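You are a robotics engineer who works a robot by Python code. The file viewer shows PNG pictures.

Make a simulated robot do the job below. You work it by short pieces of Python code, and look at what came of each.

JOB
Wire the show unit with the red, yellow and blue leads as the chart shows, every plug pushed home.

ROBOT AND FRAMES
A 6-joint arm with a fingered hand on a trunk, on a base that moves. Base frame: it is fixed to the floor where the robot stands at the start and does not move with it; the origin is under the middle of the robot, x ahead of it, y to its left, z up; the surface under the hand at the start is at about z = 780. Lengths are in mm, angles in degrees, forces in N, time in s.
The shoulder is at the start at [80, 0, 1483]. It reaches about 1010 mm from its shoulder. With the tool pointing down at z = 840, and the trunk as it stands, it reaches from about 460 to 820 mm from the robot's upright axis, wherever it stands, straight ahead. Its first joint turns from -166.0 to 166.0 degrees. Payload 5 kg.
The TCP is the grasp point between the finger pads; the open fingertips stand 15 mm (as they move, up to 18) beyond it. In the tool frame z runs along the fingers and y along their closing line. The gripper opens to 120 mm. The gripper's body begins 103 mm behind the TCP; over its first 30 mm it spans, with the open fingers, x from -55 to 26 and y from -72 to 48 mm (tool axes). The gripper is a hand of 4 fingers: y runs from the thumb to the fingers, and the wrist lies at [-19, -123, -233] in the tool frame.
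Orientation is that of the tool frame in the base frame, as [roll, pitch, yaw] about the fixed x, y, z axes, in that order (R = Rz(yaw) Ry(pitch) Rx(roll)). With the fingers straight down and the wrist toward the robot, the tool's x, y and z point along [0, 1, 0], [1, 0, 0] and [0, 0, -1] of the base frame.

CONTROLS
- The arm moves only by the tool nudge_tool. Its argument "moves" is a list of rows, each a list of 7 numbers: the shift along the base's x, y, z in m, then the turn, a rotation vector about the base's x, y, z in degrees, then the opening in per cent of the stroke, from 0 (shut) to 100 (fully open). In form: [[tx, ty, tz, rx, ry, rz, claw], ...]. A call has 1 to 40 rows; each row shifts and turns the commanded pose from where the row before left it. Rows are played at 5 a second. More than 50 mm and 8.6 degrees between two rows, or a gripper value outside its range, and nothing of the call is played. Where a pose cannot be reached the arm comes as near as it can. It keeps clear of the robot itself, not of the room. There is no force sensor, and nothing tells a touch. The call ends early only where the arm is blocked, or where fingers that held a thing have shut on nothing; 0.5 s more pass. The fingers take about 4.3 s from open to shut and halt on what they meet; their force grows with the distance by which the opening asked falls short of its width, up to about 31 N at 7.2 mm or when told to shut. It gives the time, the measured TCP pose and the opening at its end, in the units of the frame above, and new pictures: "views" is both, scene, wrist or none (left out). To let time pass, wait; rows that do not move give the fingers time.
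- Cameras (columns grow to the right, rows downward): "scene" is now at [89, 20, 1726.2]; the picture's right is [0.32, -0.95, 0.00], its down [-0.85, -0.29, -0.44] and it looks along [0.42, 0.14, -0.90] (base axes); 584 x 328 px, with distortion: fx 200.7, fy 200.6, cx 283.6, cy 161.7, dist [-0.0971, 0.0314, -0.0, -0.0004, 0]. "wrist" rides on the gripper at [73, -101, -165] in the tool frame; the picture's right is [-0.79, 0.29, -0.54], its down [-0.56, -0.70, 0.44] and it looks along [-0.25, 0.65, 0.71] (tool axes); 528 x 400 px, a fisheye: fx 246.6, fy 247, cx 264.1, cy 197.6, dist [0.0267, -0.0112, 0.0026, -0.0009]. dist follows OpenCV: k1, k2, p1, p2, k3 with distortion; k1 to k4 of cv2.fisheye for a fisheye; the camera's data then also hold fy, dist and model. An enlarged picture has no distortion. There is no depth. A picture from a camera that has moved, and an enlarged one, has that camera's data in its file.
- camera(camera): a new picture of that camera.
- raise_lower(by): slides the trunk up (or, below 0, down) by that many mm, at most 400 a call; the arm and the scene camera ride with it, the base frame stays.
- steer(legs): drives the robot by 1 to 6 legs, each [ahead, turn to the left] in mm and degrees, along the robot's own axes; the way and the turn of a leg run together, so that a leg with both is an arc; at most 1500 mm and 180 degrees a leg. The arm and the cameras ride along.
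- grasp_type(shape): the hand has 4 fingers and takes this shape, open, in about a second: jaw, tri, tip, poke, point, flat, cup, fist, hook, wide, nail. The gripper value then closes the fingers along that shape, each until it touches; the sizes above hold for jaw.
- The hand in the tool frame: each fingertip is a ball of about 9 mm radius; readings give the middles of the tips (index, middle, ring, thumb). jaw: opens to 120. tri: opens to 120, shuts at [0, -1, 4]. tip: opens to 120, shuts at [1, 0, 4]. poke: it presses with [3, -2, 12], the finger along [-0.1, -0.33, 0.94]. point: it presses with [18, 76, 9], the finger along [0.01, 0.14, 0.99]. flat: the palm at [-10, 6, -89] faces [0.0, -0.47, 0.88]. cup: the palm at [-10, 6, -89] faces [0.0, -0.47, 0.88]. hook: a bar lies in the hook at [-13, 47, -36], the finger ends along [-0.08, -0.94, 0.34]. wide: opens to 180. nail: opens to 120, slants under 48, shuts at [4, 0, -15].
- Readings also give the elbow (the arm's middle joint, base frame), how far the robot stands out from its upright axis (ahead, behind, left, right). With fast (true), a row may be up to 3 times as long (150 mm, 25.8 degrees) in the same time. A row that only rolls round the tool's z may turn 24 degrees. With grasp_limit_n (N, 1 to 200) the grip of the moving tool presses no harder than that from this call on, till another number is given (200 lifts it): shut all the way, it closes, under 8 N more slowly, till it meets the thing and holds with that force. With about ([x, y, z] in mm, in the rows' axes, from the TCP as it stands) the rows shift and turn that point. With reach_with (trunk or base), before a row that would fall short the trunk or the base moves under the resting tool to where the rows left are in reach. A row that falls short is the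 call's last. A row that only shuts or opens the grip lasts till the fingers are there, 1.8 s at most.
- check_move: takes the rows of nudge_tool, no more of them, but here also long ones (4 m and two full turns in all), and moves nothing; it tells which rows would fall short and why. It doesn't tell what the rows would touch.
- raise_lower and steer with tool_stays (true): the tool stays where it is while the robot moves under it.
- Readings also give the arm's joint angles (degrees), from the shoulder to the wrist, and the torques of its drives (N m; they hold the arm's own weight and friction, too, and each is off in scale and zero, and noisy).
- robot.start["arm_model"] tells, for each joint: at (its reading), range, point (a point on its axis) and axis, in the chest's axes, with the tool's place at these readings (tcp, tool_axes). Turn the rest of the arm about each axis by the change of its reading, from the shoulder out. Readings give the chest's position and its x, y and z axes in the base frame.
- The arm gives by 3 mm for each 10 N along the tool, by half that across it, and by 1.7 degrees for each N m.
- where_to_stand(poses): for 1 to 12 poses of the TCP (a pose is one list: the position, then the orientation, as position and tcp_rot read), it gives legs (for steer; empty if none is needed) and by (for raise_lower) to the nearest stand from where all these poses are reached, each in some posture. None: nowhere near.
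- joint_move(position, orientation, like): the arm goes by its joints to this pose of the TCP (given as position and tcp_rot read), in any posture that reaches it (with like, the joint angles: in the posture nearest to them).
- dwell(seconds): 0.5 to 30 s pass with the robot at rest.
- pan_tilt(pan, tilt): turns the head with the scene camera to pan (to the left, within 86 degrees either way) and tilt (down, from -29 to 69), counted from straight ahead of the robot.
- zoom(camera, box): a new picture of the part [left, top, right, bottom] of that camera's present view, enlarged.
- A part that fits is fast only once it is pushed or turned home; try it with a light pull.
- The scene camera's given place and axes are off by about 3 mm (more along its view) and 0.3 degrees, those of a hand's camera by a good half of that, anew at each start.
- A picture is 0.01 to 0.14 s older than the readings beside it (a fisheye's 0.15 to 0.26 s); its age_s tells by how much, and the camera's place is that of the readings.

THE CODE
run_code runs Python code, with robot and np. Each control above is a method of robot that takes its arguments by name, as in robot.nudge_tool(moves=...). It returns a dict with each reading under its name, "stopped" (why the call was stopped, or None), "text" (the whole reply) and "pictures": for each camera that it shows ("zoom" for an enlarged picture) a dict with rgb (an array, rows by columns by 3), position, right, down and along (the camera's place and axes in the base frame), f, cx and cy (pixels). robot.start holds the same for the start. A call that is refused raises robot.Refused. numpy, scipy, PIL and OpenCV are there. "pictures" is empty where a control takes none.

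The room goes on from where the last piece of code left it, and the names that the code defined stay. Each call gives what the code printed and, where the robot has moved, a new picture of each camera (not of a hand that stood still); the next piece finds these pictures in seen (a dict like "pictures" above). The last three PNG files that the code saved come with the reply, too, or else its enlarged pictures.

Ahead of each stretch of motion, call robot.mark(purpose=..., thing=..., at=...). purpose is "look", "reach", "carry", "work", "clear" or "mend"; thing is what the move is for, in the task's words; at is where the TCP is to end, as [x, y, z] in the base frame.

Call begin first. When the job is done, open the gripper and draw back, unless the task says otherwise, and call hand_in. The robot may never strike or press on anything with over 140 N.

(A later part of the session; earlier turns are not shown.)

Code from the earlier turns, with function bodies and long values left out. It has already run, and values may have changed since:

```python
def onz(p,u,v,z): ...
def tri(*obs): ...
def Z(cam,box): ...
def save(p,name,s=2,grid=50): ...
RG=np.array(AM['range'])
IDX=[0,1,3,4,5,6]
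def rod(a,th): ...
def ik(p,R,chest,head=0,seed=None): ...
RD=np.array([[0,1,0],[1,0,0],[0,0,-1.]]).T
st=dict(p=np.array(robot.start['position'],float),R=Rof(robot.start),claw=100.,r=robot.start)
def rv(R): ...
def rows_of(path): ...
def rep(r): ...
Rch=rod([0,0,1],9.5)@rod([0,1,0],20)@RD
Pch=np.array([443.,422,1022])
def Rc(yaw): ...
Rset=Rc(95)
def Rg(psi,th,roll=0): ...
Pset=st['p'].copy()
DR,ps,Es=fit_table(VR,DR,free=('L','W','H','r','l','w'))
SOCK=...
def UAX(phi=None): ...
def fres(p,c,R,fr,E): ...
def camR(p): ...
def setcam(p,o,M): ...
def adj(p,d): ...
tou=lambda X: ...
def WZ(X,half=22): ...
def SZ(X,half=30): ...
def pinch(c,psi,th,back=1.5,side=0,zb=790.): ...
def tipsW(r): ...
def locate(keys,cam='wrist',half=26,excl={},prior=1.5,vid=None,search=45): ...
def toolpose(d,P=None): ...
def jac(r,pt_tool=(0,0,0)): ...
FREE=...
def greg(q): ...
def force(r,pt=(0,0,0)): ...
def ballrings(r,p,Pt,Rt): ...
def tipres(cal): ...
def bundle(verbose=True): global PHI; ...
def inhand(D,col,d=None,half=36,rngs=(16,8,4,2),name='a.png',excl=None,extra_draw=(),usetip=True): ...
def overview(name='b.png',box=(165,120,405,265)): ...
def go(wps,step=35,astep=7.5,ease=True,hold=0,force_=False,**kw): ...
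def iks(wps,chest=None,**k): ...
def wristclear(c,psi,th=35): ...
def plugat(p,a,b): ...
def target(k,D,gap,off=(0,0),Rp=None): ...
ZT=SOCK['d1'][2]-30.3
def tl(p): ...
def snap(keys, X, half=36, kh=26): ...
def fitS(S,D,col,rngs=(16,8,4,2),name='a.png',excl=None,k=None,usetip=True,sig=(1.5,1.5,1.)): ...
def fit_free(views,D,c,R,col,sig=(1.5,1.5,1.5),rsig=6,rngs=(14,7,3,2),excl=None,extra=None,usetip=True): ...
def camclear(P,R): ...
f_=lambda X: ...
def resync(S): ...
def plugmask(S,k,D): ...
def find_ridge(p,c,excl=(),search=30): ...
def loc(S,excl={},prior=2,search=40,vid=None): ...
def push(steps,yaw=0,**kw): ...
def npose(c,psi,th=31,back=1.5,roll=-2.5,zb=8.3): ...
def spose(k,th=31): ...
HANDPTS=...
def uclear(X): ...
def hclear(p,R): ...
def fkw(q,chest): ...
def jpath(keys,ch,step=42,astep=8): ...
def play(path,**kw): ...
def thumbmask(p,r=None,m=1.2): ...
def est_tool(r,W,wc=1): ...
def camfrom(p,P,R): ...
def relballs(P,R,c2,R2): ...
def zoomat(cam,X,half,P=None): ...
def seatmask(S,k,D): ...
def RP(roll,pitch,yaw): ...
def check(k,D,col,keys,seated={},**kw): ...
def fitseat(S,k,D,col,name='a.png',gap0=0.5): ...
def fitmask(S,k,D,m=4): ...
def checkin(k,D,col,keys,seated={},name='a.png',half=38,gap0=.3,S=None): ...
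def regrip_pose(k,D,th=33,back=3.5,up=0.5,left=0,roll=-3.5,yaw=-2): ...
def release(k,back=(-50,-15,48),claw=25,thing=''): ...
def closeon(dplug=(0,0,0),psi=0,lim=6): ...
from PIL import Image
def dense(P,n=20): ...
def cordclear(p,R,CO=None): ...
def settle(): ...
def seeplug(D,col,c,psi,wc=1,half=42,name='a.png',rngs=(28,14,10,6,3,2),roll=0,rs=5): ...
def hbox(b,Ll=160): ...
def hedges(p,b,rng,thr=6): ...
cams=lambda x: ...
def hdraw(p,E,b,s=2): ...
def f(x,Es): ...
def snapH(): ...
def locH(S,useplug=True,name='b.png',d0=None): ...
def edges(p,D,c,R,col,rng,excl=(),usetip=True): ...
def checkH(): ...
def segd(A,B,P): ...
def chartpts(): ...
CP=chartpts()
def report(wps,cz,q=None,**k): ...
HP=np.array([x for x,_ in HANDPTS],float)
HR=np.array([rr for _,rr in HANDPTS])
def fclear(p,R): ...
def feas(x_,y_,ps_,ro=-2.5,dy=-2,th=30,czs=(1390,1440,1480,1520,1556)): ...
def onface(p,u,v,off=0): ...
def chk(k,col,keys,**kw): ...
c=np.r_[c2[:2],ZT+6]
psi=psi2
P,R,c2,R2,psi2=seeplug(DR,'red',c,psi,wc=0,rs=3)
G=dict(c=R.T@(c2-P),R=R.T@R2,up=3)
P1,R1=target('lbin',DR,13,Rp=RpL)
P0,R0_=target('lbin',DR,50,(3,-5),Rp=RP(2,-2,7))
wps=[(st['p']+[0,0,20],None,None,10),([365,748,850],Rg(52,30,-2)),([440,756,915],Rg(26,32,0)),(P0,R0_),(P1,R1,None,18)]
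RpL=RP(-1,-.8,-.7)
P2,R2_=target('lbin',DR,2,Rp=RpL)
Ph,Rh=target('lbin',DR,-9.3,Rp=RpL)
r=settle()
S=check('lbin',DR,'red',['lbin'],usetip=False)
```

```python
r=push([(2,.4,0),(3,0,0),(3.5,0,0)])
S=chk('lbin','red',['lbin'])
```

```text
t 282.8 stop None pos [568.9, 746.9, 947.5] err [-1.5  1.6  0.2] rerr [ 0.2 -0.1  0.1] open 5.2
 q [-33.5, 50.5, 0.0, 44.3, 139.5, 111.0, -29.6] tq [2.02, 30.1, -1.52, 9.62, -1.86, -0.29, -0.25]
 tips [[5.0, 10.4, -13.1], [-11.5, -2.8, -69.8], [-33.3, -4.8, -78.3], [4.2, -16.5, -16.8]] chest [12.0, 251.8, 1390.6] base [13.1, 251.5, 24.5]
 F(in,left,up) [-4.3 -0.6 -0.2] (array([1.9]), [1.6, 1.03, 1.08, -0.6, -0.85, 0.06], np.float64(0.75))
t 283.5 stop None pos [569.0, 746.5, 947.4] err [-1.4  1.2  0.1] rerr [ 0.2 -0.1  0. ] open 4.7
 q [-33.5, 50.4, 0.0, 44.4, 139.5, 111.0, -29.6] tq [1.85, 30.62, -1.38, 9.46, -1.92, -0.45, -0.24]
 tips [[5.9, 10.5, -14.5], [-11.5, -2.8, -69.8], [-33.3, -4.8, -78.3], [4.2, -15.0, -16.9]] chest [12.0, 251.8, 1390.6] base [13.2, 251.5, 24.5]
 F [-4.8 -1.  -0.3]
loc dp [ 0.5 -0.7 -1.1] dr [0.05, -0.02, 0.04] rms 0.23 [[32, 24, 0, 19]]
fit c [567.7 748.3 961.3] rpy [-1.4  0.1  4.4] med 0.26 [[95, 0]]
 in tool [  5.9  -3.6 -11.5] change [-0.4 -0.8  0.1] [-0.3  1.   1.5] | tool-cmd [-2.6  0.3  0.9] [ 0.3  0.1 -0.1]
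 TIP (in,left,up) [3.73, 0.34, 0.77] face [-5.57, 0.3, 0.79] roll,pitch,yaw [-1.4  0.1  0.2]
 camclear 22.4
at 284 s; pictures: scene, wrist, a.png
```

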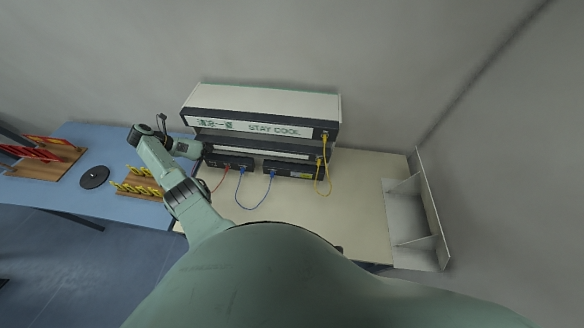

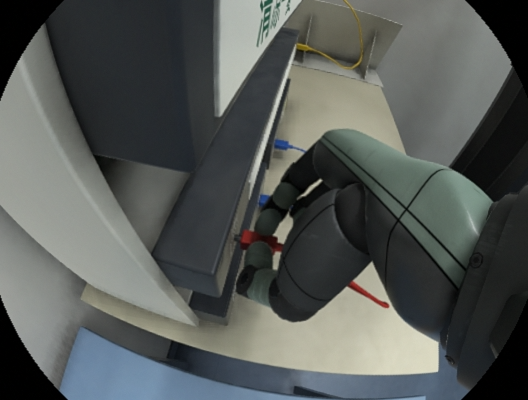

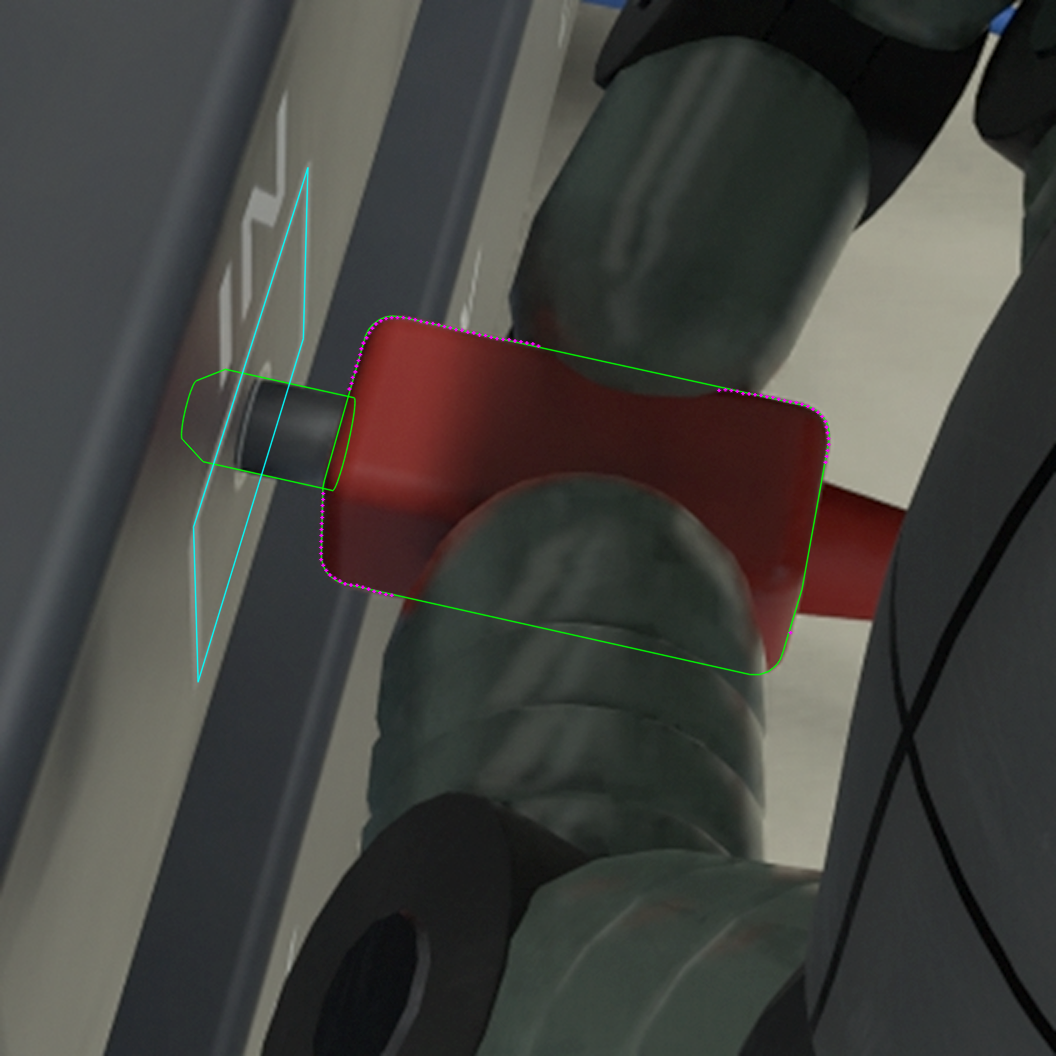

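```python
r=push([(3,.2,0,0,0,-.4),(3,.3,0,0,0,-.5),(3,.2,0)])
S=chk('lbin','red',['lbin'])
z=zoomat('wrist',SOCK['lbin'],18,S['W']);Image.fromarray(np.clip(z['rgb'].astype(float)*1.7,0,255).astype(np.uint8)).resize((1056,1056),Image.BICUBIC).save('b.png')
```

```text
t 284.6 stop None pos [575.4, 747.6, 947.8] err [-4.   1.   0.5] rerr [-0.  -0.1  0.1] open 4.3
 q [-33.0, 52.7, 0.0, 39.5, 140.0, 109.5, -27.5] tq [2.34, 32.55, -1.58, 9.57, -1.95, -1.88, -0.23]
 tips [[5.4, 11.1, -13.0], [-11.5, -2.8, -69.8], [-33.3, -4.8, -78.3], [3.0, -15.1, -17.3]] chest [10.4, 251.3, 1391.1] base [13.1, 251.5, 24.5]
 F(in,left,up) [-9.9 -3.9  1.5] (array([2.6]), [1.92, 3.01, 1.07, -0.69, -2.5, 0.08], np.float64(0.75))
t 285.1 stop None pos [575.4, 747.6, 947.8] err [-4.   1.   0.5] rerr [-0.  -0.1  0.1] open 4.3
 q [-33.0, 52.7, 0.0, 39.5, 140.0, 109.5, -27.5] tq [2.98, 32.53, -1.4, 10.0, -2.06, -1.89, -0.28]
 tips [[5.4, 11.1, -13.0], [-11.5, -2.8, -69.8], [-33.3, -4.8, -78.3], [3.0, -15.1, -17.3]] chest [10.4, 251.3, 1391.0] base [13.2, 251.5, 24.5]
 F [-10.4  -3.7   1.6]
skip lbin [1, 0, 0, 3]
skip lbin [1, 0, 0, 3]
loc dp [0. 0. 0.] dr [0.0, 0.0, 0.0] rms 0.0 []
fit c [573.5 748.8 961.7] rpy [-2.2 -0.1  3.9] med 0.24 [[93, 0]]
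 in tool [  5.   -3.5 -11.8] change [-0.9  0.  -0.1] [-0.6 -0.1  0.5] | tool-cmd [-5.  -0.3  1.4] [ 0.1 -0.  -0.2]
 TIP (in,left,up) [9.53, 0.24, 1.19] face [0.23, 0.27, 1.18] roll,pitch,yaw [-2.2 -0.1 -0.2]
 camclear 14.3
at 285 s; pictures: scene, wrist, a.png, b.png
```

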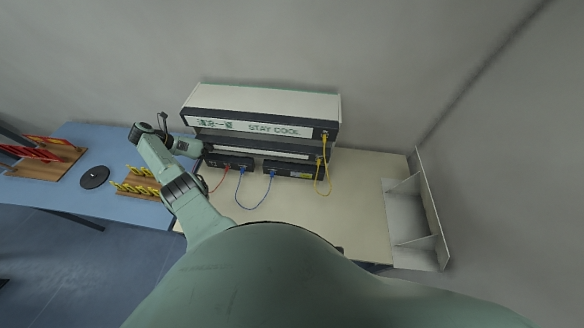

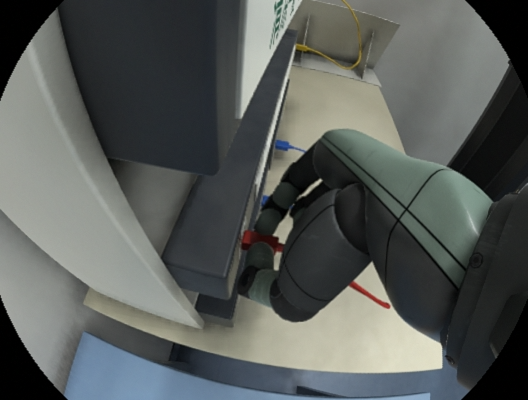

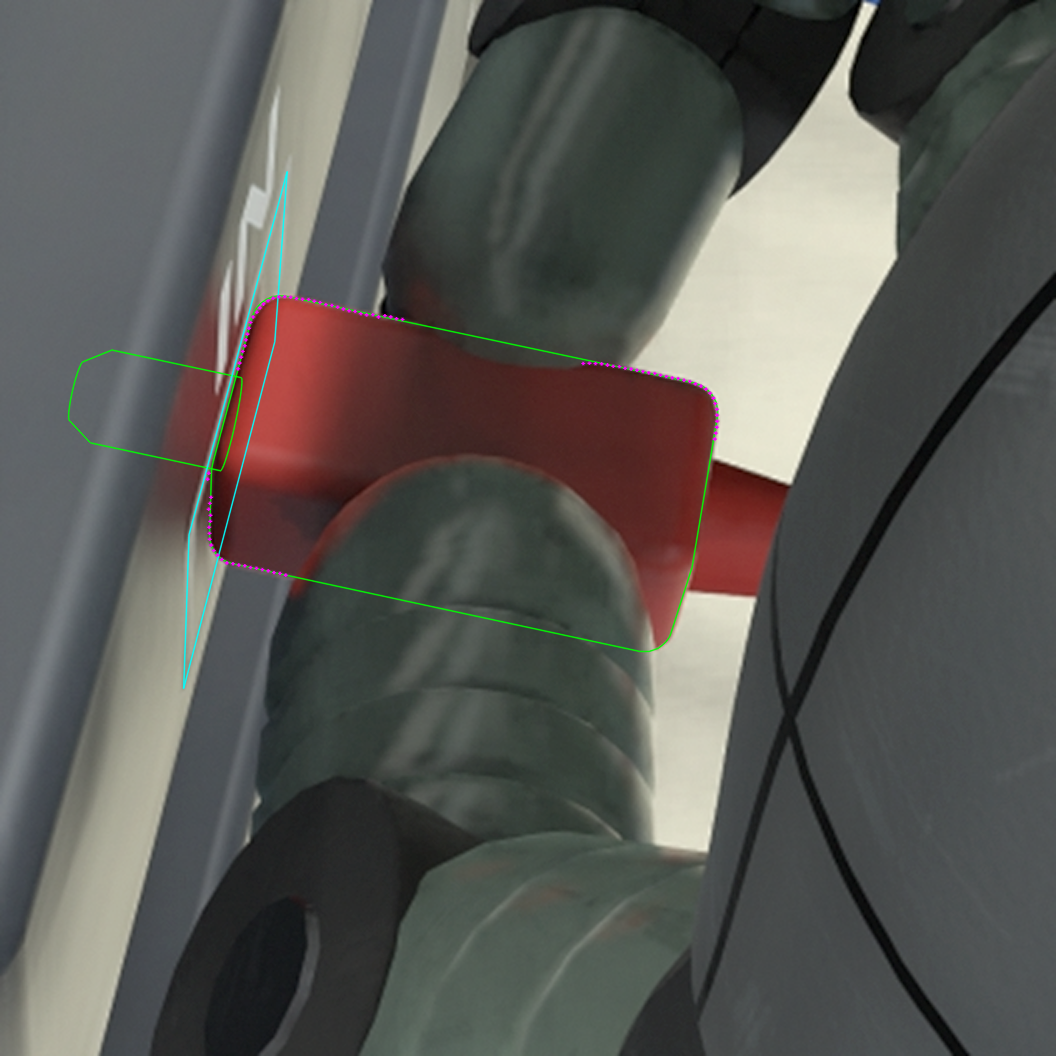

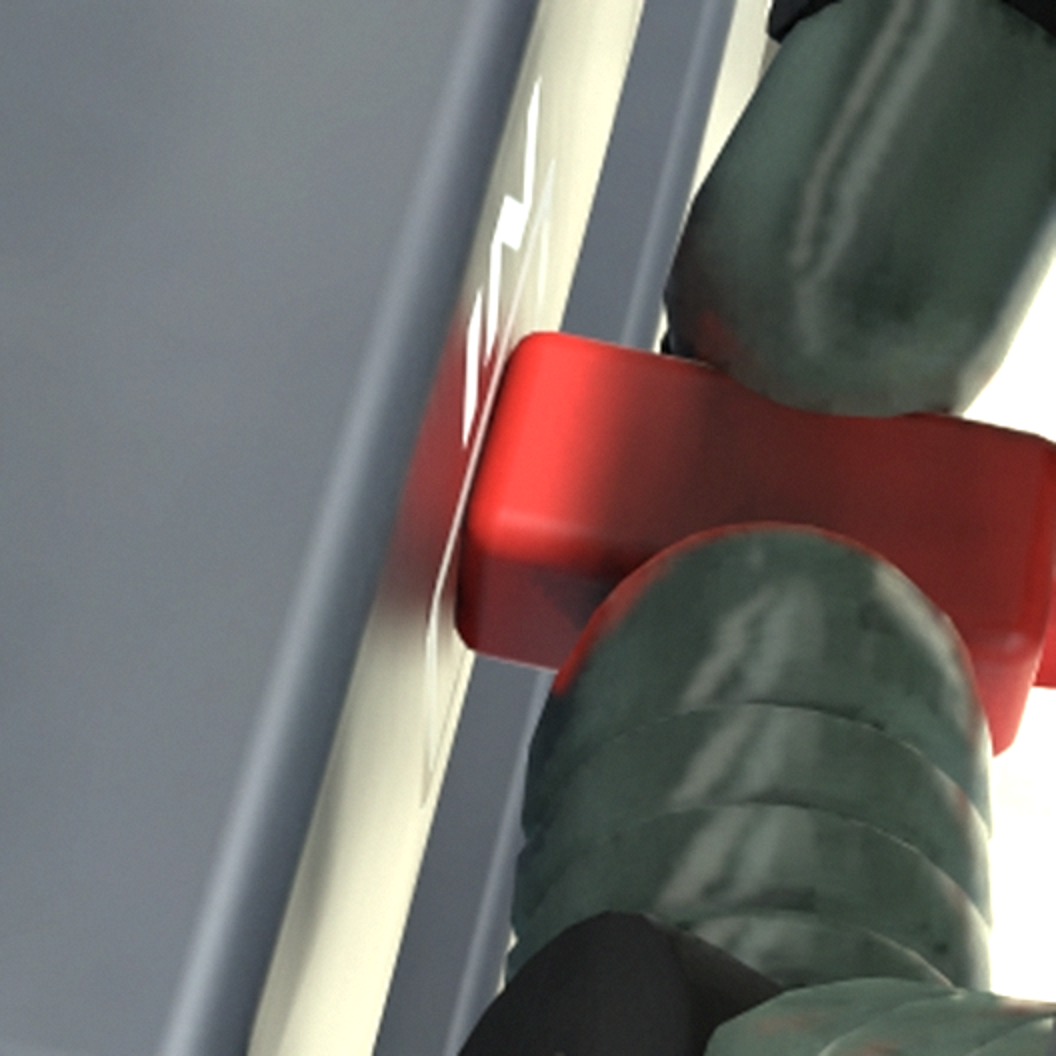

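```python
r=push([(3,0,0),(0,0,0)])
r=push([(-5,-.4,0,0,0,.8),(-4,-.5,0,0,0,.8),(-1.8,0,0)])
S=chk('lbin','red',['lbin'])
z=zoomat('wrist',SOCK['lbin'],18,S['W']);Image.fromarray(np.clip(z['rgb'].astype(float)*1.7,0,255).astype(np.uint8)).resize((1056,1056),Image.BICUBIC).save('b.png')
```

```text
t 285.6 stop None pos [575.4, 747.7, 947.7] err [-6.9  0.8  0.4] rerr [-0.   0.   0.1] open 4.4
 q [-32.9, 53.1, 0.0, 38.7, 140.1, 109.3, -27.4] tq [4.11, 35.54, -1.81, 11.53, -3.05, -3.04, -0.07]
 tips [[5.4, 11.1, -13.0], [-11.5, -2.8, -69.8], [-33.3, -4.8, -78.3], [3.0, -15.1, -17.3]] chest [11.2, 251.1, 1390.9] base [13.1, 251.5, 24.5]
 F(in,left,up) [-15.6  -5.1  -0.5] (array([0.9]), [3.69, 5.92, 3.04, -1.79, -3.67, 0.24], np.float64(0.75))
t 286.4 stop None pos [572.3, 747.0, 948.2] err [0.7 1.8 0.9] rerr [-0.  -0.3  0.1] open 4.3
 q [-33.4, 50.4, 0.0, 44.3, 139.0, 110.4, -30.2] tq [-1.12, 27.8, -2.13, 8.74, -1.12, 1.54, -0.22]
 tips [[5.3, 11.0, -13.7], [-11.5, -2.8, -69.8], [-33.3, -4.8, -78.3], [5.0, -15.9, -15.6]] chest [14.0, 253.2, 1389.3] base [13.4, 251.7, 24.4]
 F(in,left,up) [ 4.5  1.4 -1.8] (array([5.6]), [-1.54, -1.26, 0.18, 0.16, 1.0, 0.09], np.float64(0.75))
t 287.0 stop None pos [571.9, 747.2, 948.1] err [0.3 2.  0.8] rerr [-0.  -0.2  0.2] open 4.3
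 q [-33.4, 50.5, 0.0, 44.2, 139.0, 110.4, -30.2] tq [-0.75, 28.73, -1.3, 7.74, -0.88, 1.6, -0.31]
 tips [[4.7, 10.3, -14.9], [-11.5, -2.8, -69.8], [-33.3, -4.8, -78.3], [5.0, -15.9, -15.6]] chest [13.9, 253.0, 1389.3] base [13.2, 251.6, 24.5]
 F [ 4.7  1.3 -1. ]
loc dp [-0.7 -1.1 -1.7] dr [0.05, -0.03, 0.11] rms 0.34 [[36, 20, 0, 10]]
fit c [573.2 749.5 960.6] rpy [-1.2 -1.7  1.8] med 0.28 [[83, 0]]
 in tool [  6.6  -3.7 -10.7] change [ 1.9 -0.  -0.2] [ 1.1 -1.4 -4. ] | tool-cmd [0.8 1.3 0.5] [-0.  -0.1  0.1]
 TIP (in,left,up) [9.27, 0.13, 0.73] face [-0.02, 0.5, 0.46] roll,pitch,yaw [-1.2 -1.6 -2.3]
 camclear 19.9
at 287 s; pictures: scene, wrist, a.png, b.png
```

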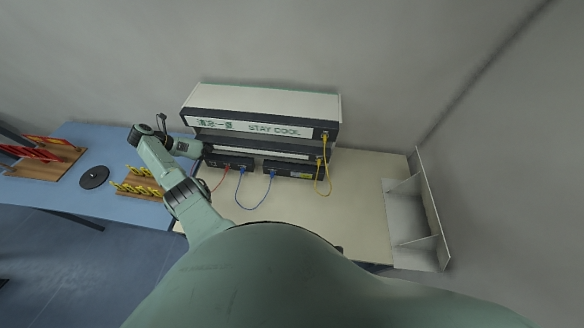

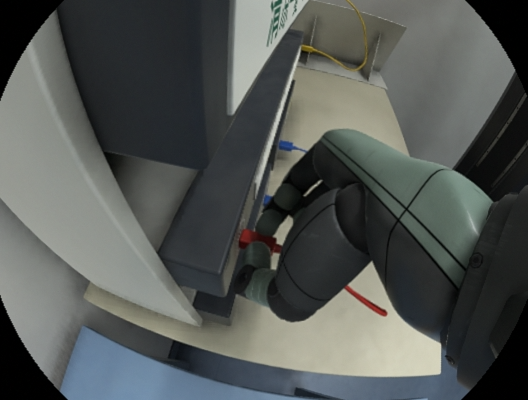

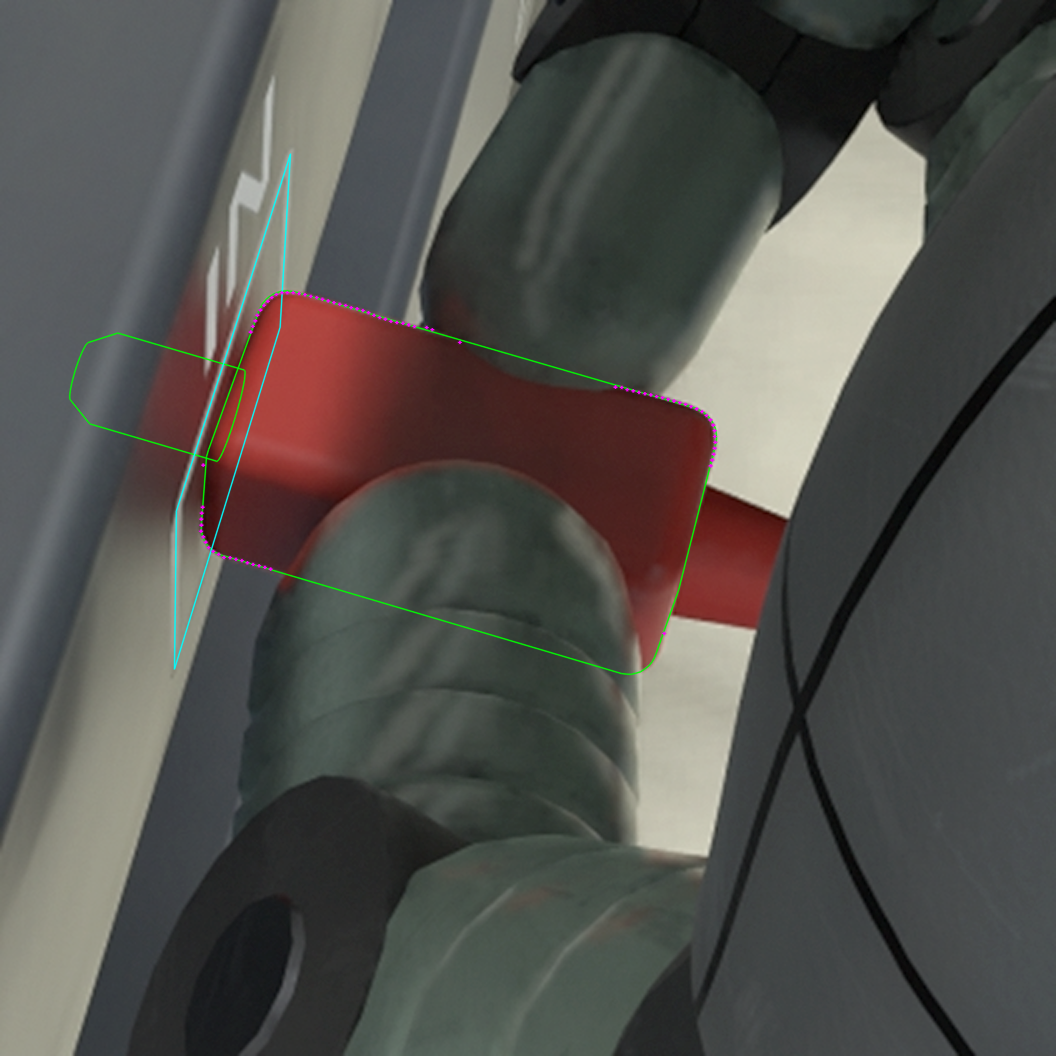

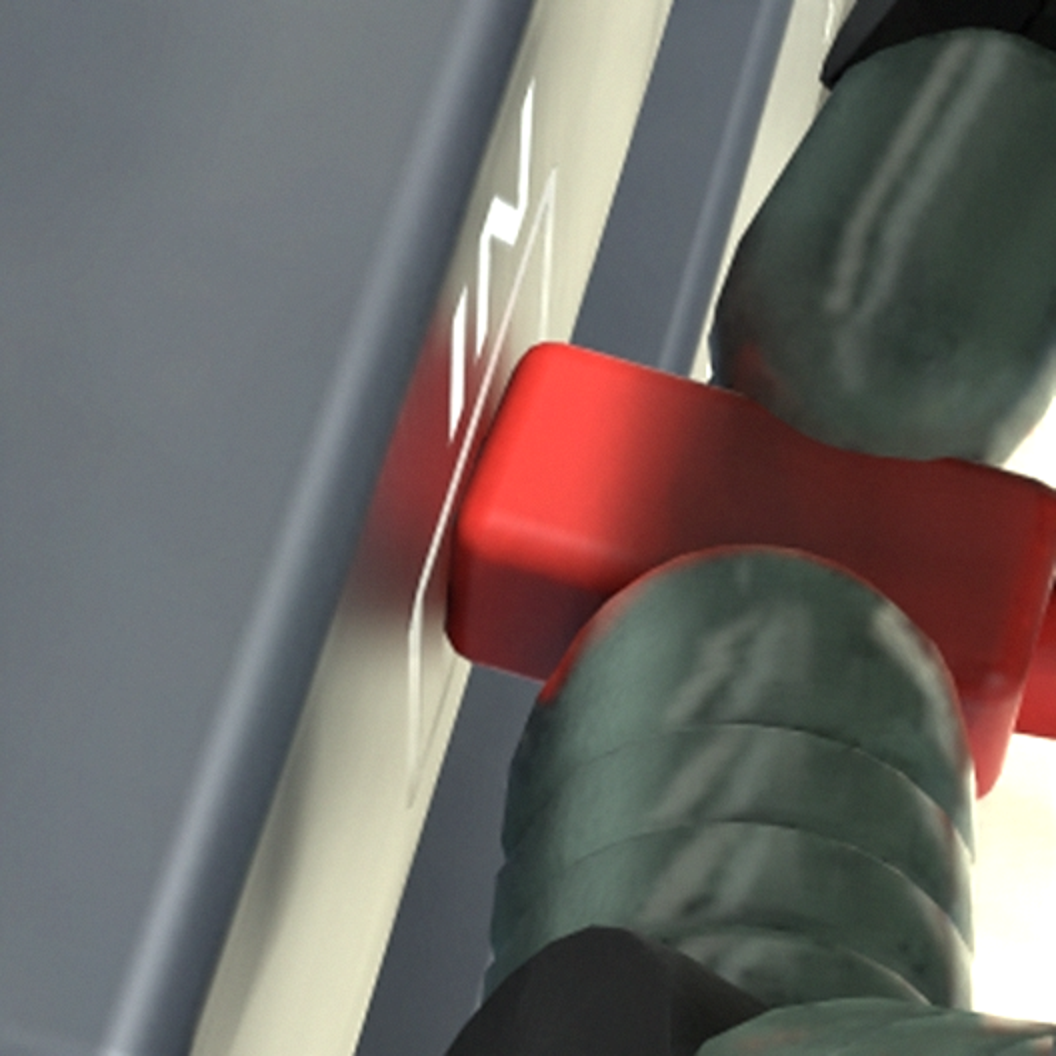

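```python
r=push([(3,-.4,0,0,0,.8),(3.5,-.4,0,0,0,.8),(0,0,0)])
U=UAX()
Pb=st['p']+U@np.array([-55,6,50.])
robot.mark(purpose='clear',thing='red plug in light bar IN',at=Pb.tolist())
d=U@[-3.5,0,0]
r=robot.nudge_tool(moves=[[*map(float,d/1000),0,0,0,0],[0,0,0,0,0,0,22]]);st['claw']=22;st['p']=st['p']+d
r=go([(st['p']+U@[-6,0,14],None),(Pb,Rg(14,38,-2),25,22)],step=12);r=settle();FREE.append((r['joint angles'],r['joint torques']))
S=checkin('lbin',DR,'red',['lbin'],{'lbin':DR})
ov=overview('b.png',(170,110,470,280))
```

```text
t 287.8 stop None pos [572.4, 746.8, 947.7] err [-5.8  2.   0.4] rerr [-0.  -0.1 -0.1] open 4.8
 q [-33.2, 49.8, 0.0, 45.3, 138.7, 109.9, -31.9] tq [4.29, 30.38, -2.0, 9.22, -2.63, -0.62, 0.06]
 tips [[5.0, 10.8, -13.8], [-11.5, -2.8, -69.8], [-33.3, -4.8, -78.3], [5.0, -15.9, -15.6]] chest [11.6, 253.0, 1390.1] base [13.0, 251.5, 24.5]
 F(in,left,up) [-8.1  1.5 -0.3] (array([5.3]), [3.87, 1.43, 0.63, -1.34, -1.13, 0.37], np.float64(0.75))
t 291.4 stop None pos [520.6, 748.3, 997.2] err [-2.3  1.4 -0.1] rerr [ 0.5  0.1 -0.1] open 28.5
 q [-40.9, 36.1, 0.0, 74.2, 123.6, 112.4, -47.8] tq [0.09, 24.57, -1.98, 9.22, -1.59, -0.01, -0.29]
 tips [[3.9, 23.4, -13.8], [-10.7, -4.9, -55.3], [-32.5, -7.8, -65.9], [3.1, -25.0, -16.0]] chest [12.8, 252.0, 1389.3] base [13.2, 251.5, 24.5]
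t 291.9 stop None pos [520.3, 748.2, 997.4] err [-2.6  1.3  0.1] rerr [ 0.4  0.1 -0.1] open 28.5
 q [-40.9, 36.1, 0.0, 74.3, 123.6, 112.5, -47.8] tq [0.65, 25.37, -1.73, 8.19, -1.48, -0.17, -0.34]
 tips [[3.9, 23.4, -13.8], [-10.7, -4.9, -55.3], [-32.5, -7.8, -65.9], [3.1, -25.0, -16.0]] chest [12.9, 252.0, 1389.3] base [13.2, 251.5, 24.5]
loc dp [ 0.7 -1.6  0.5] dr [0.06, 0.0, -0.05] rms 0.15 [[45, 9, 10, 24]]
fit c [572.9 748.5 960.5] rpy [ 3.7 -0.3  4.1] med 0.23 [[80, 0]]
 SEAT face [-0.33, 0.05, 0.04] [ 3.7 -0.3 -0. ] | tool-cmd [-2.6  0.5  1.6] camclear 131.4
 balls in plug frame [array([-53.9, -17.7,  53.9]), array([-63.9,  29.6,  50.8])]
at 292 s; pictures: scene, wrist, a.png, b.png
```

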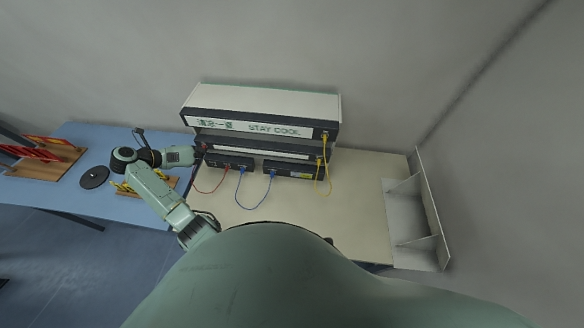

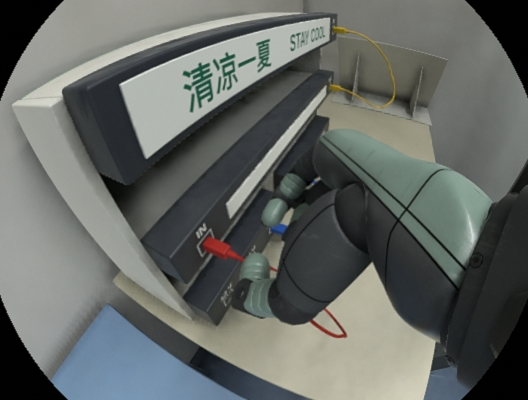

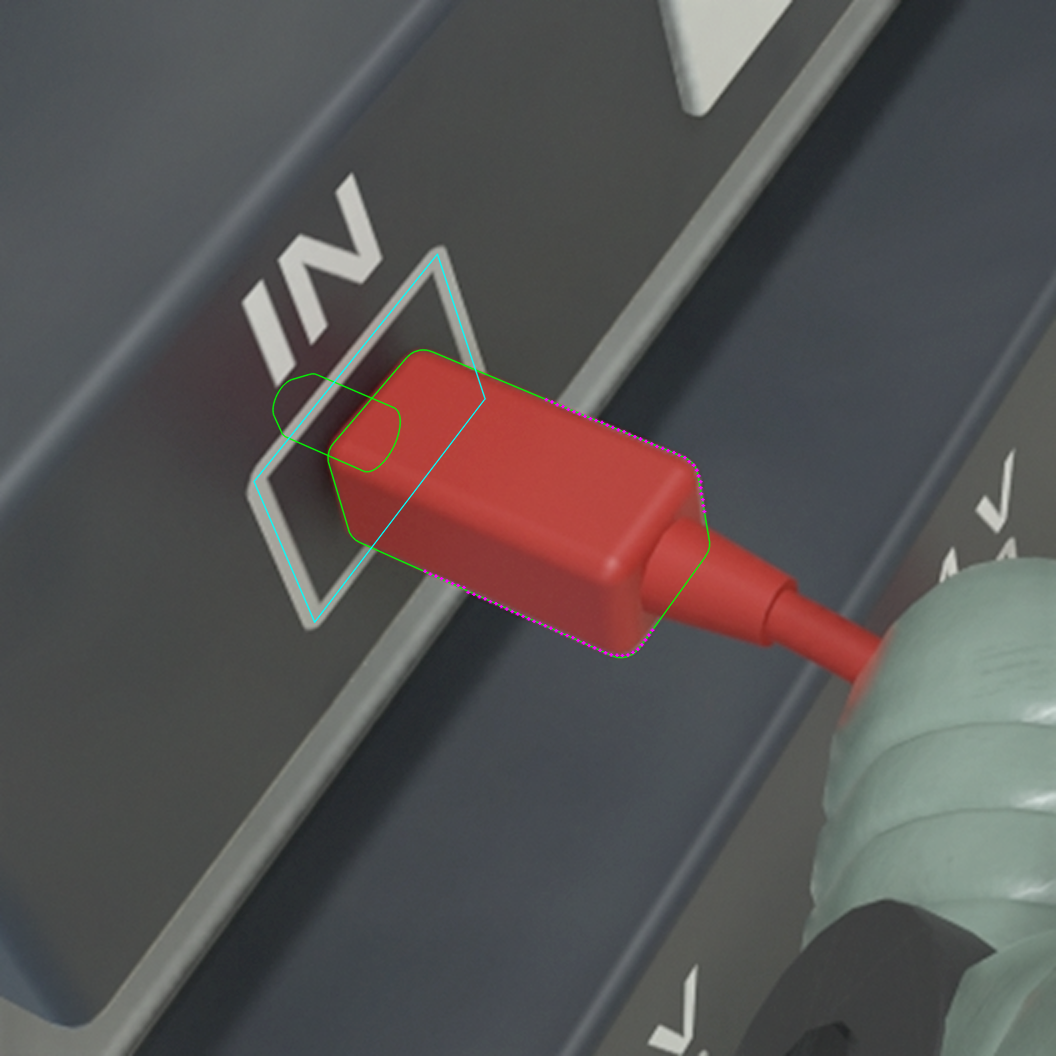

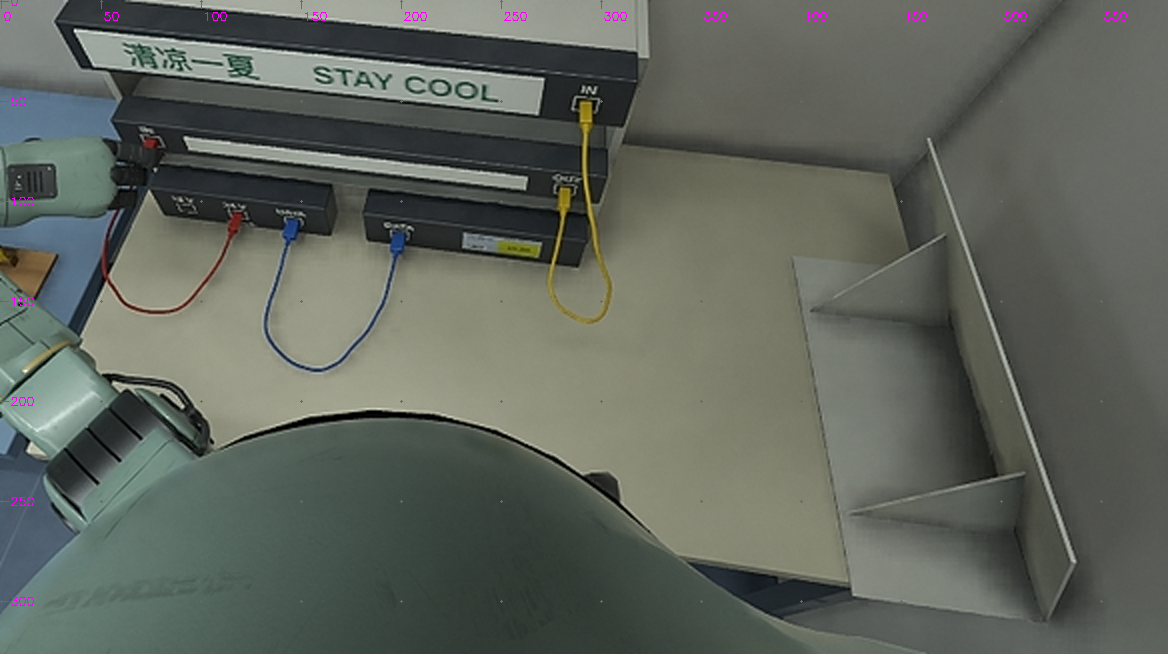

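```python
print(Pset,Pch,Rset,Rch)
BL=[onz(ov,u,v,z) for u,v,z in [(143,123,808),(135,145,795),(132,165,786),(141,179,784),(158,185,784),(172,178,784),(188,160,788),(196,130,806)]];print([b.round(0).tolist() for b in BL])
print('top',onz(ov,464,69,1056),onz(ov,537,281,1056),'foot',onz(ov,396,128,787),onz(ov,427,298,787),onz(ov,524,310,784),'edge',onz(ov,345,278,782),onz(ov,424,291,782))
print('red',[onz(ov,u,v,z).round(0).tolist() for u,v,z in [(113,122,805),(97,148,795),(80,156,800),(60,149,830),(52,130,880)]])
for cz in (1556,):
    for p,R in ((Pset,Rset),(Pset+[-3,32,62],Rset),(Pch,Rch),(np.array([385,300,1075]),Rc(9.5)),(np.array([385,130,1075]),Rc(14))):
        print(p,ik(p,R,[13.2,251.5,cz],24.5,seed=np.array([40,20,0,100,10,-100,-100.]))[0])
```

```text
[ 512. -171. 1023.] [ 443.  422. 1022.] [[-1.  -0.1  0. ]
 [-0.1  0.9 -0.3]
 [ 0.  -0.3 -0.9]] [[-0.2  0.9 -0.3]
 [ 1.   0.2 -0.1]
 [ 0.  -0.3 -0.9]]
[[560.0, 593.0, 808.0], [497.0, 595.0, 795.0], [444.0, 586.0, 786.0], [414.0, 551.0, 784.0], [408.0, 503.0, 784.0], [433.0, 474.0, 784.0], [489.0, 447.0, 788.0], [571.0, 445.0, 806.0]]
top [ 704.4 -128.5 1056. ] [ 292.7 -166.2 1056. ] foot [707.8 -92.8 787. ] [ 290.6 -131.5  787. ] [ 311.8 -328.4  784. ] edge [293.3  37.3 782. ] [ 304.1 -129.   782. ]
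red [[547.0, 675.0, 805.0], [467.0, 691.0, 795.0], [434.0, 722.0, 800.0], [429.0, 765.0, 830.0], [454.0, 779.0, 880.0]]
[ 512. -171. 1023.] (array([  72. ,   46.6,    0. ,   46.5,   10.7, -106.4, -140.7]), np.float64(5.677104897226283e-13))
[ 509. -139. 1085.] (array([  70.1,   44.2,    0. ,   59.2,   12. , -115. , -135.4]), np.float64(23.14910808552326))
[ 443.  422. 1022.] (array([   5.4,   -1.3,    0. ,  121. ,   -2.9, -102.9,    8.5]), np.float64(1.79222735987415e-13))
[ 385  300 1075] (array([  26.5,   -8. ,    0. ,  137.9,    3.6, -113.2,   -9.6]), np.float64(1.8648266412793158e-13))
[ 385  130 1075] (array([  58.6,   -1.4,    0. ,  130.4,   14.1, -115. ,  -40.4]), np.float64(7.055688737612981))
at 292 s; pictures: none, as the robot has not moved
```

```python
def Rc2(yaw,side=8,tilt=20): return rod([0,0,1],yaw)@rod([0,1,0],tilt)@RD@rod([0,1,0],-side)
CH2=np.array([13.2,251.5,1556.]);sdu=np.array([40,20,0,100,10,-100,-100.])
for side in (0,6,9):
    print(side,[(ik(np.array(p,float),Rc2(y_,side),CH2,24.5,seed=sdu)[0][0][[1,3,5]].round(0).tolist()) for p,y_ in ((Pset,95),(Pset+[-3,32,62],95),([512,-188,1064],95),([497,-140,1064],88),([460,-70,1064],65),([420,20,1064],35),([390,130,1064],12),([385,300,1064],5),([312,434,1040],10))])
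wy=adj(Z('wrist',[320,15,430,125]),S['d']);save(wy,'a.png');sy=SZ([500,210,1010],50);save(sy,'b.png')
```

```text
0 [[47.0, 46.0, -106.0], [44.0, 59.0, -115.0], [49.0, 48.0, -111.0], [41.0, 64.0, -115.0], [25.0, 90.0, -115.0], [11.0, 112.0, -115.0], [-1.0, 128.0, -115.0], [-9.0, 137.0, -111.0], [-17.0, 138.0, -106.0]]
6 [[43.0, 53.0, -107.0], [40.0, 68.0, -115.0], [46.0, 54.0, -111.0], [37.0, 71.0, -115.0], [23.0, 94.0, -115.0], [10.0, 115.0, -115.0], [-3.0, 131.0, -112.0], [-9.0, 137.0, -110.0], [-15.0, 137.0, -109.0]]
9 [[42.0, 56.0, -107.0], [38.0, 71.0, -115.0], [45.0, 57.0, -111.0], [36.0, 73.0, -115.0], [22.0, 96.0, -115.0], [9.0, 117.0, -113.0], [-4.0, 132.0, -110.0], [-10.0, 137.0, -110.0], [-14.0, 136.0, -110.0]]
at 292 s; pictures: a.png, b.png
```

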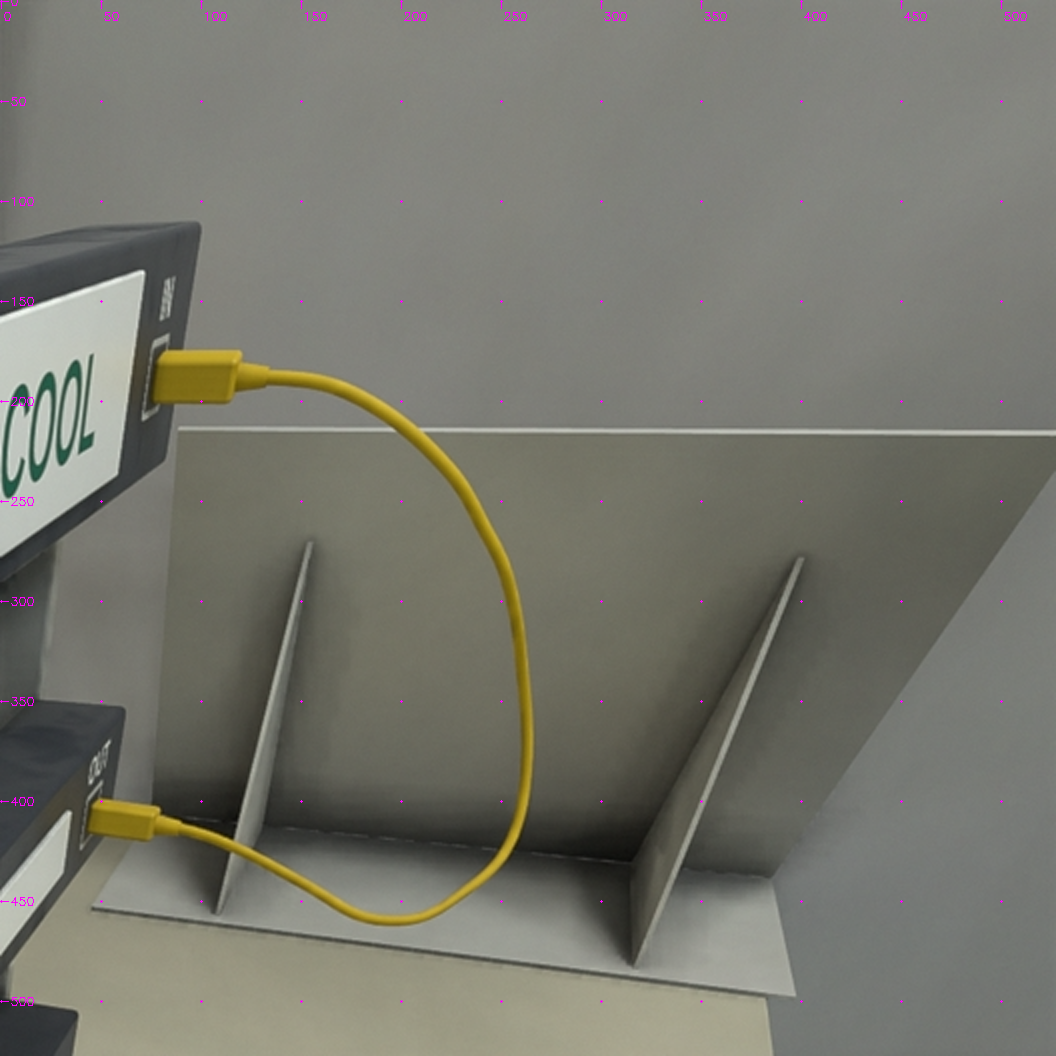

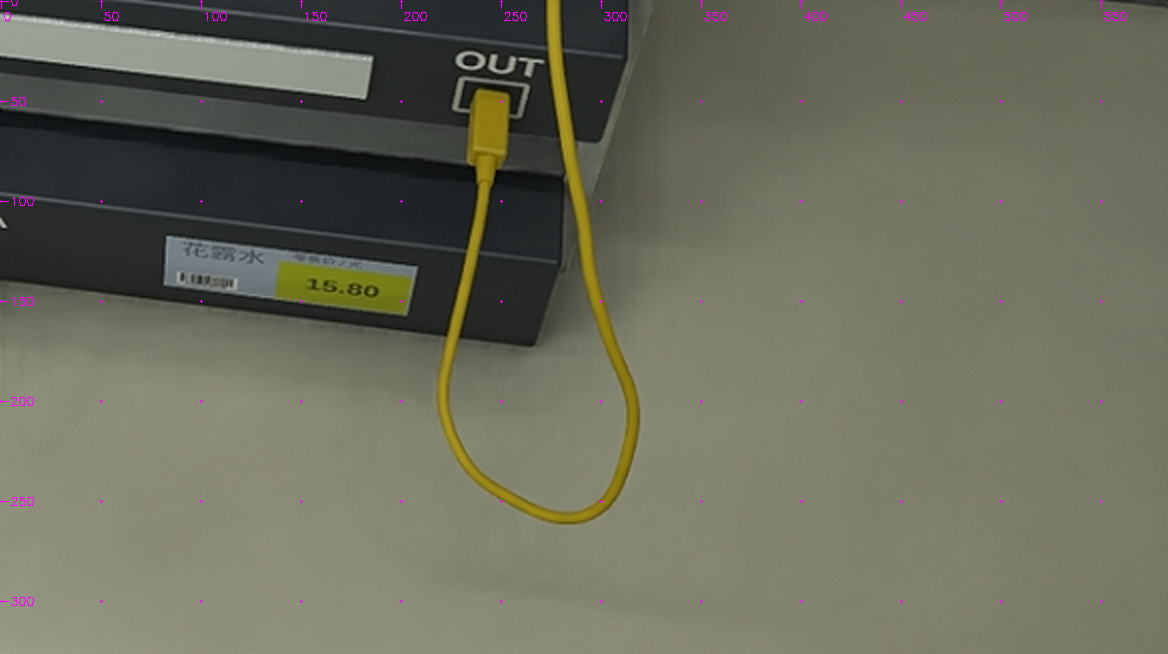

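```python
sLo=dense([(242,92),(232,140),(221,195),(235,233),(262,252),(283,259),(305,249)]);sUp=dense([(283,259),(305,249),(317,208),(298,152),(286,80),(277,20),(276,0)])
YL=[]
for (u,v),s_ in [((120,424),sLo),((160,447),sLo),((195,460),sLo),((235,445),sLo),((257,415),np.r_[sLo[-50:],sUp[:20]]),((263,370),np.r_[sLo[-40:],sUp[:40]]),((257,300),sUp),((235,245),sUp),((200,208),sUp),((160,190),sUp)]:
    o=min((tri((wy,u,v),(sy,a,b)) for a,b in s_),key=lambda o:o[1].sum());YL.append(o[0]);print(o[0].round(0),o[1].sum().round(1))
RG0=RG.copy();RG[5]=[-140,140]
for side,tilt in ((0,20),(8,20),(8,12),(8,28),(14,20)):
    print(side,tilt,[int(ik(np.array(p,float),Rc2(y_,side,tilt),CH2+[0,0,3],24.5,seed=sdu)[0][0][5]) for p,y_ in ((Pset,95),(Pset+[-3,26,52],95),([512,-188,1060],95),([497,-160,1060],88),([460,-90,1060],65),([420,10,1060],35),([390,130,1060],12),([385,300,1060],5),([312,434,1040],10),([418,432,1023],9))])
RG[:]=RG0
```

```text
[559. 239. 955.] 0.8
[524. 240. 942.] 0.3
[495. 231. 933.] 0.1
[471. 208. 941.] 0.8
[463. 191. 960.] 0.1
[470. 184. 991.] 0.1
[ 490.  203. 1041.] 0.6
[ 514.  218. 1076.] 0.7
[ 541.  230. 1097.] 0.5
[ 564.  234. 1104.] 11.4
0 20 [-105, -117, -109, -114, -118, -117, -113, -109, -105, -102]
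8 20 [-106, -117, -110, -113, -115, -112, -109, -108, -109, -104]
8 12 [-105, -118, -108, -114, -116, -110, -102, -98, -100, -96]
8 28 [-104, -114, -108, -111, -114, -114, -115, -117, -117, -112]
14 20 [-106, -116, -109, -112, -112, -108, -105, -108, -111, -106]
at 292 s; pictures: none, as the robot has not moved
```

```python
CORD=dense([[596,237.5,960]]+[list(y_) for y_ in YL]+[[596,237,1108]],4)
Ppre=Pset+[-3,31,60];Rpre=Rc2(95,10,32)
robot.mark(purpose='reach',thing='chart, to put it back in its place',at=Ppre.tolist())
r=robot.raise_lower(by=169);st['p']=st['p']+[0,0,169];rep(r)
r=robot.grasp_type(shape='jaw');st['claw']=100;rep(r)
ch=np.array([13.2,251.5,r['chest position'][2]]);qa=np.array(r['joint angles'])
qb,e=ik(Ppre,Rpre,ch,24.5,seed=sdu)[0];print(qb,e)
keys=[qa,[-28,20,0,90,112,62,-62],[-10,8,0,100,90,0,-78],[15,10,0,100,58,-56,-96],[45,26,0,88,28,-98,-116],qb]
path,Q=jpath(keys,ch)
wall=lambda X:min((X[1]+356-X[0]*76/910),905-X[0]-(X[1]+250)*.072)
for (p,R,_),q in zip(path,Q): print(p.round(0),q[IDX].round(0),'unit',hclear(p,R)[0],'loop',cordclear(p,R)[0],'chart',cordclear(p,R,CP)[0],'wall',round(min(wall(p+R@x)-rr for x,rr in zip(HP,HR))))
print(robot.check_move(moves=rows_of(path))['text'])
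```

```text
t 294.5 stop None pos [520.7, 747.8, 1165.8] err [-2.2  0.9 -0.5] rerr [ 0.3  0.2 -0.2] open 28.5
 q [-40.9, 36.1, 0.0, 74.1, 123.6, 112.4, -47.7] tq [0.06, 26.85, -1.37, 8.43, -1.6, -0.08, -0.31]
 tips [[3.9, 23.4, -13.8], [-10.7, -4.9, -55.3], [-32.5, -7.8, -65.9], [3.1, -25.0, -16.0]] chest [12.5, 252.5, 1560.1] base [13.2, 251.5, 24.5]
t 295.4 stop None pos [521.9, 748.2, 1166.9] err [-1.   1.3  0.6] rerr [ 0.4  0.1 -0.1] open 110.5
 q [-40.9, 36.1, 0.0, 74.2, 123.6, 112.4, -47.8] tq [-0.33, 24.85, -1.51, 8.5, -1.66, -0.07, -0.39]
 tips [[6.3, 67.9, 4.0], [-14.2, 65.7, 5.3], [-36.6, 62.3, 1.7], [1.5, -68.5, 3.1]] chest [12.2, 252.2, 1560.1] base [13.2, 251.5, 24.5]
[  70.    31.8    0.    83.7   10.5 -114.1 -141.8] 2.935432317823139e-13
[ 540.  745. 1165.] [-40.  34.  76. 123. 108. -49.] unit 37 loop 456 chart 833 wall 278
[ 572.  740. 1168.] [-38.  31.  80. 121.  98. -52.] unit 15 loop 444 chart 819 wall 245
[ 600.  735. 1177.] [-35.  28.  83. 119.  89. -54.] unit 17 loop 427 chart 804 wall 216
[ 623.  729. 1190.] [-33.  25.  85. 117.  80. -57.] unit 28 loop 414 chart 791 wall 192
[ 641.  723. 1205.] [-31.  22.  88. 115.  72. -59.] unit 41 loop 404 chart 781 wall 174
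[ 654.  719. 1222.] [-28.  20.  90. 112.  63. -62.] unit 54 loop 398 chart 773 wall 160
[ 661.  714. 1237.] [-26.  18.  92. 110.  54. -64.] unit 66 loop 395 chart 767 wall 152
[ 664.  710. 1250.] [-24.  16.  94. 107.  46. -66.] unit 76 loop 393 chart 763 wall 150
[ 662.  707. 1260.] [-22.  14.  95. 105.  38. -68.] unit 80 loop 382 chart 740 wall 152
[ 658.  704. 1269.] [-19.  12.  97. 102.  30. -70.] unit 83 loop 360 chart 717 wall 157
[ 652.  702. 1274.] [-17.  10.  98.  99.  22. -72.] unit 83 loop 339 chart 696 wall 164
[ 646.  700. 1277.] [-15.   9.  99.  96.  14. -74.] unit 82 loop 319 chart 676 wall 171
[ 641.  699. 1277.] [-12.   8. 100.  93.   7. -76.] unit 79 loop 301 chart 658 wall 177
[ 639.  697. 1274.] [-10.   8. 100.  90.  -1. -78.] unit 75 loop 283 chart 641 wall 180
[ 640.  694. 1268.] [ -7.   8. 100.  86.  -8. -80.] unit 68 loop 266 chart 624 wall 181
[ 641.  687. 1259.] [ -4.   8. 100.  83. -15. -82.] unit 60 loop 248 chart 607 wall 182
[ 644.  677. 1246.] [ -1.   8. 100.  79. -22. -84.] unit 49 loop 230 chart 589 wall 181
[ 647.  663. 1230.] [  1.   9. 100.  75. -29. -87.] unit 37 loop 211 chart 570 wall 179
[ 652.  644. 1211.] [  5.   9. 100.  71. -36. -89.] unit 24 loop 193 chart 550 wall 176
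[ 658.  620. 1190.] [  8.   9. 100.  67. -42. -91.] unit 9 loop 174 chart 528 wall 172
[ 664.  590. 1168.] [ 11.  10. 100.  63. -49. -93.] unit -6 loop 156 chart 506 wall 169
[ 670.  556. 1146.] [ 15.  10. 100.  58. -55. -96.] unit -78 loop 139 chart 482 wall 166
[ 676.  519. 1128.] [ 18.  11. 100.  55. -61. -98.] unit -83 loop 125 chart 460 wall 162
[ 684.  482. 1112.] [  21.   12.   99.   51.  -66. -100.] unit -89 loop 115 chart 439 wall 157
[ 692.  443. 1100.] [  24.   14.   98.   48.  -71. -102.] unit -94 loop 87 chart 419 wall 152
[ 699.  404. 1090.] [  27.   15.   96.   45.  -76. -104.] unit -98 loop 64 chart 400 wall 147
[ 704.  363. 1083.] [  30.   17.   95.   42.  -80. -106.] unit -101 loop 54 chart 381 wall 145
[ 707.  322. 1078.] [  33.   19.   93.   39.  -84. -107.] unit -100 loop 56 chart 359 wall 145
[ 707.  281. 1074.] [  36.   21.   92.   36.  -88. -109.] unit -98 loop 48 chart 331 wall 148
[ 704.  240. 1072.] [  38.   23.   90.   34.  -91. -111.] unit -93 loop 49 chart 306 wall 153
[ 698.  199. 1071.] [  41.   24.   89.   31.  -94. -113.] unit -87 loop 35 chart 277 wall 159
[ 689.  159. 1071.] [  44.   26.   88.   29.  -97. -115.] unit -55 loop 41 chart 241 wall 167
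[ 676.  119. 1070.] [  47.   27.   88.   26. -100. -118.] unit -12 loop 63 chart 207 wall 179
[ 661.   81. 1071.] [  50.   28.   87.   24. -102. -120.] unit 23 loop 88 chart 175 wall 193
[ 643.   43. 1071.] [  53.   28.   86.   22. -105. -123.] unit 57 loop 116 chart 145 wall 209
[ 623.    7. 1073.] [  56.   29.   86.   20. -107. -126.] unit 89 loop 147 chart 114 wall 228
[ 601.  -28. 1075.] [  59.   30.   85.   17. -109. -129.] unit 122 loop 178 chart 83 wall 223
[ 577.  -61. 1077.] [  62.   31.   84.   15. -111. -132.] unit 157 loop 203 chart 57 wall 198
[ 551.  -94. 1080.] [  65.   31.   84.   13. -113. -136.] unit 192 loop 227 chart 36 wall 173
[ 524. -125. 1081.] [  68.   32.   84.   11. -114. -140.] unit 228 loop 252 chart 29 wall 146
[ 510. -140. 1082.] [  70.   32.   84.   11. -114. -142.] unit 246 loop 265 chart 18 wall 132
Traceback (most recent call last):
  File "code173", line 12, in <module>
    print(robot.check_move(moves=rows_of(path))['text'])
          ~~~~~~~~~~~~~~~~^^^^^^^^^^^^^^^^^^^^^
Refused: the rows must be a list of 1 to 40 entries
at 296 s; pictures: scene, wrist
```

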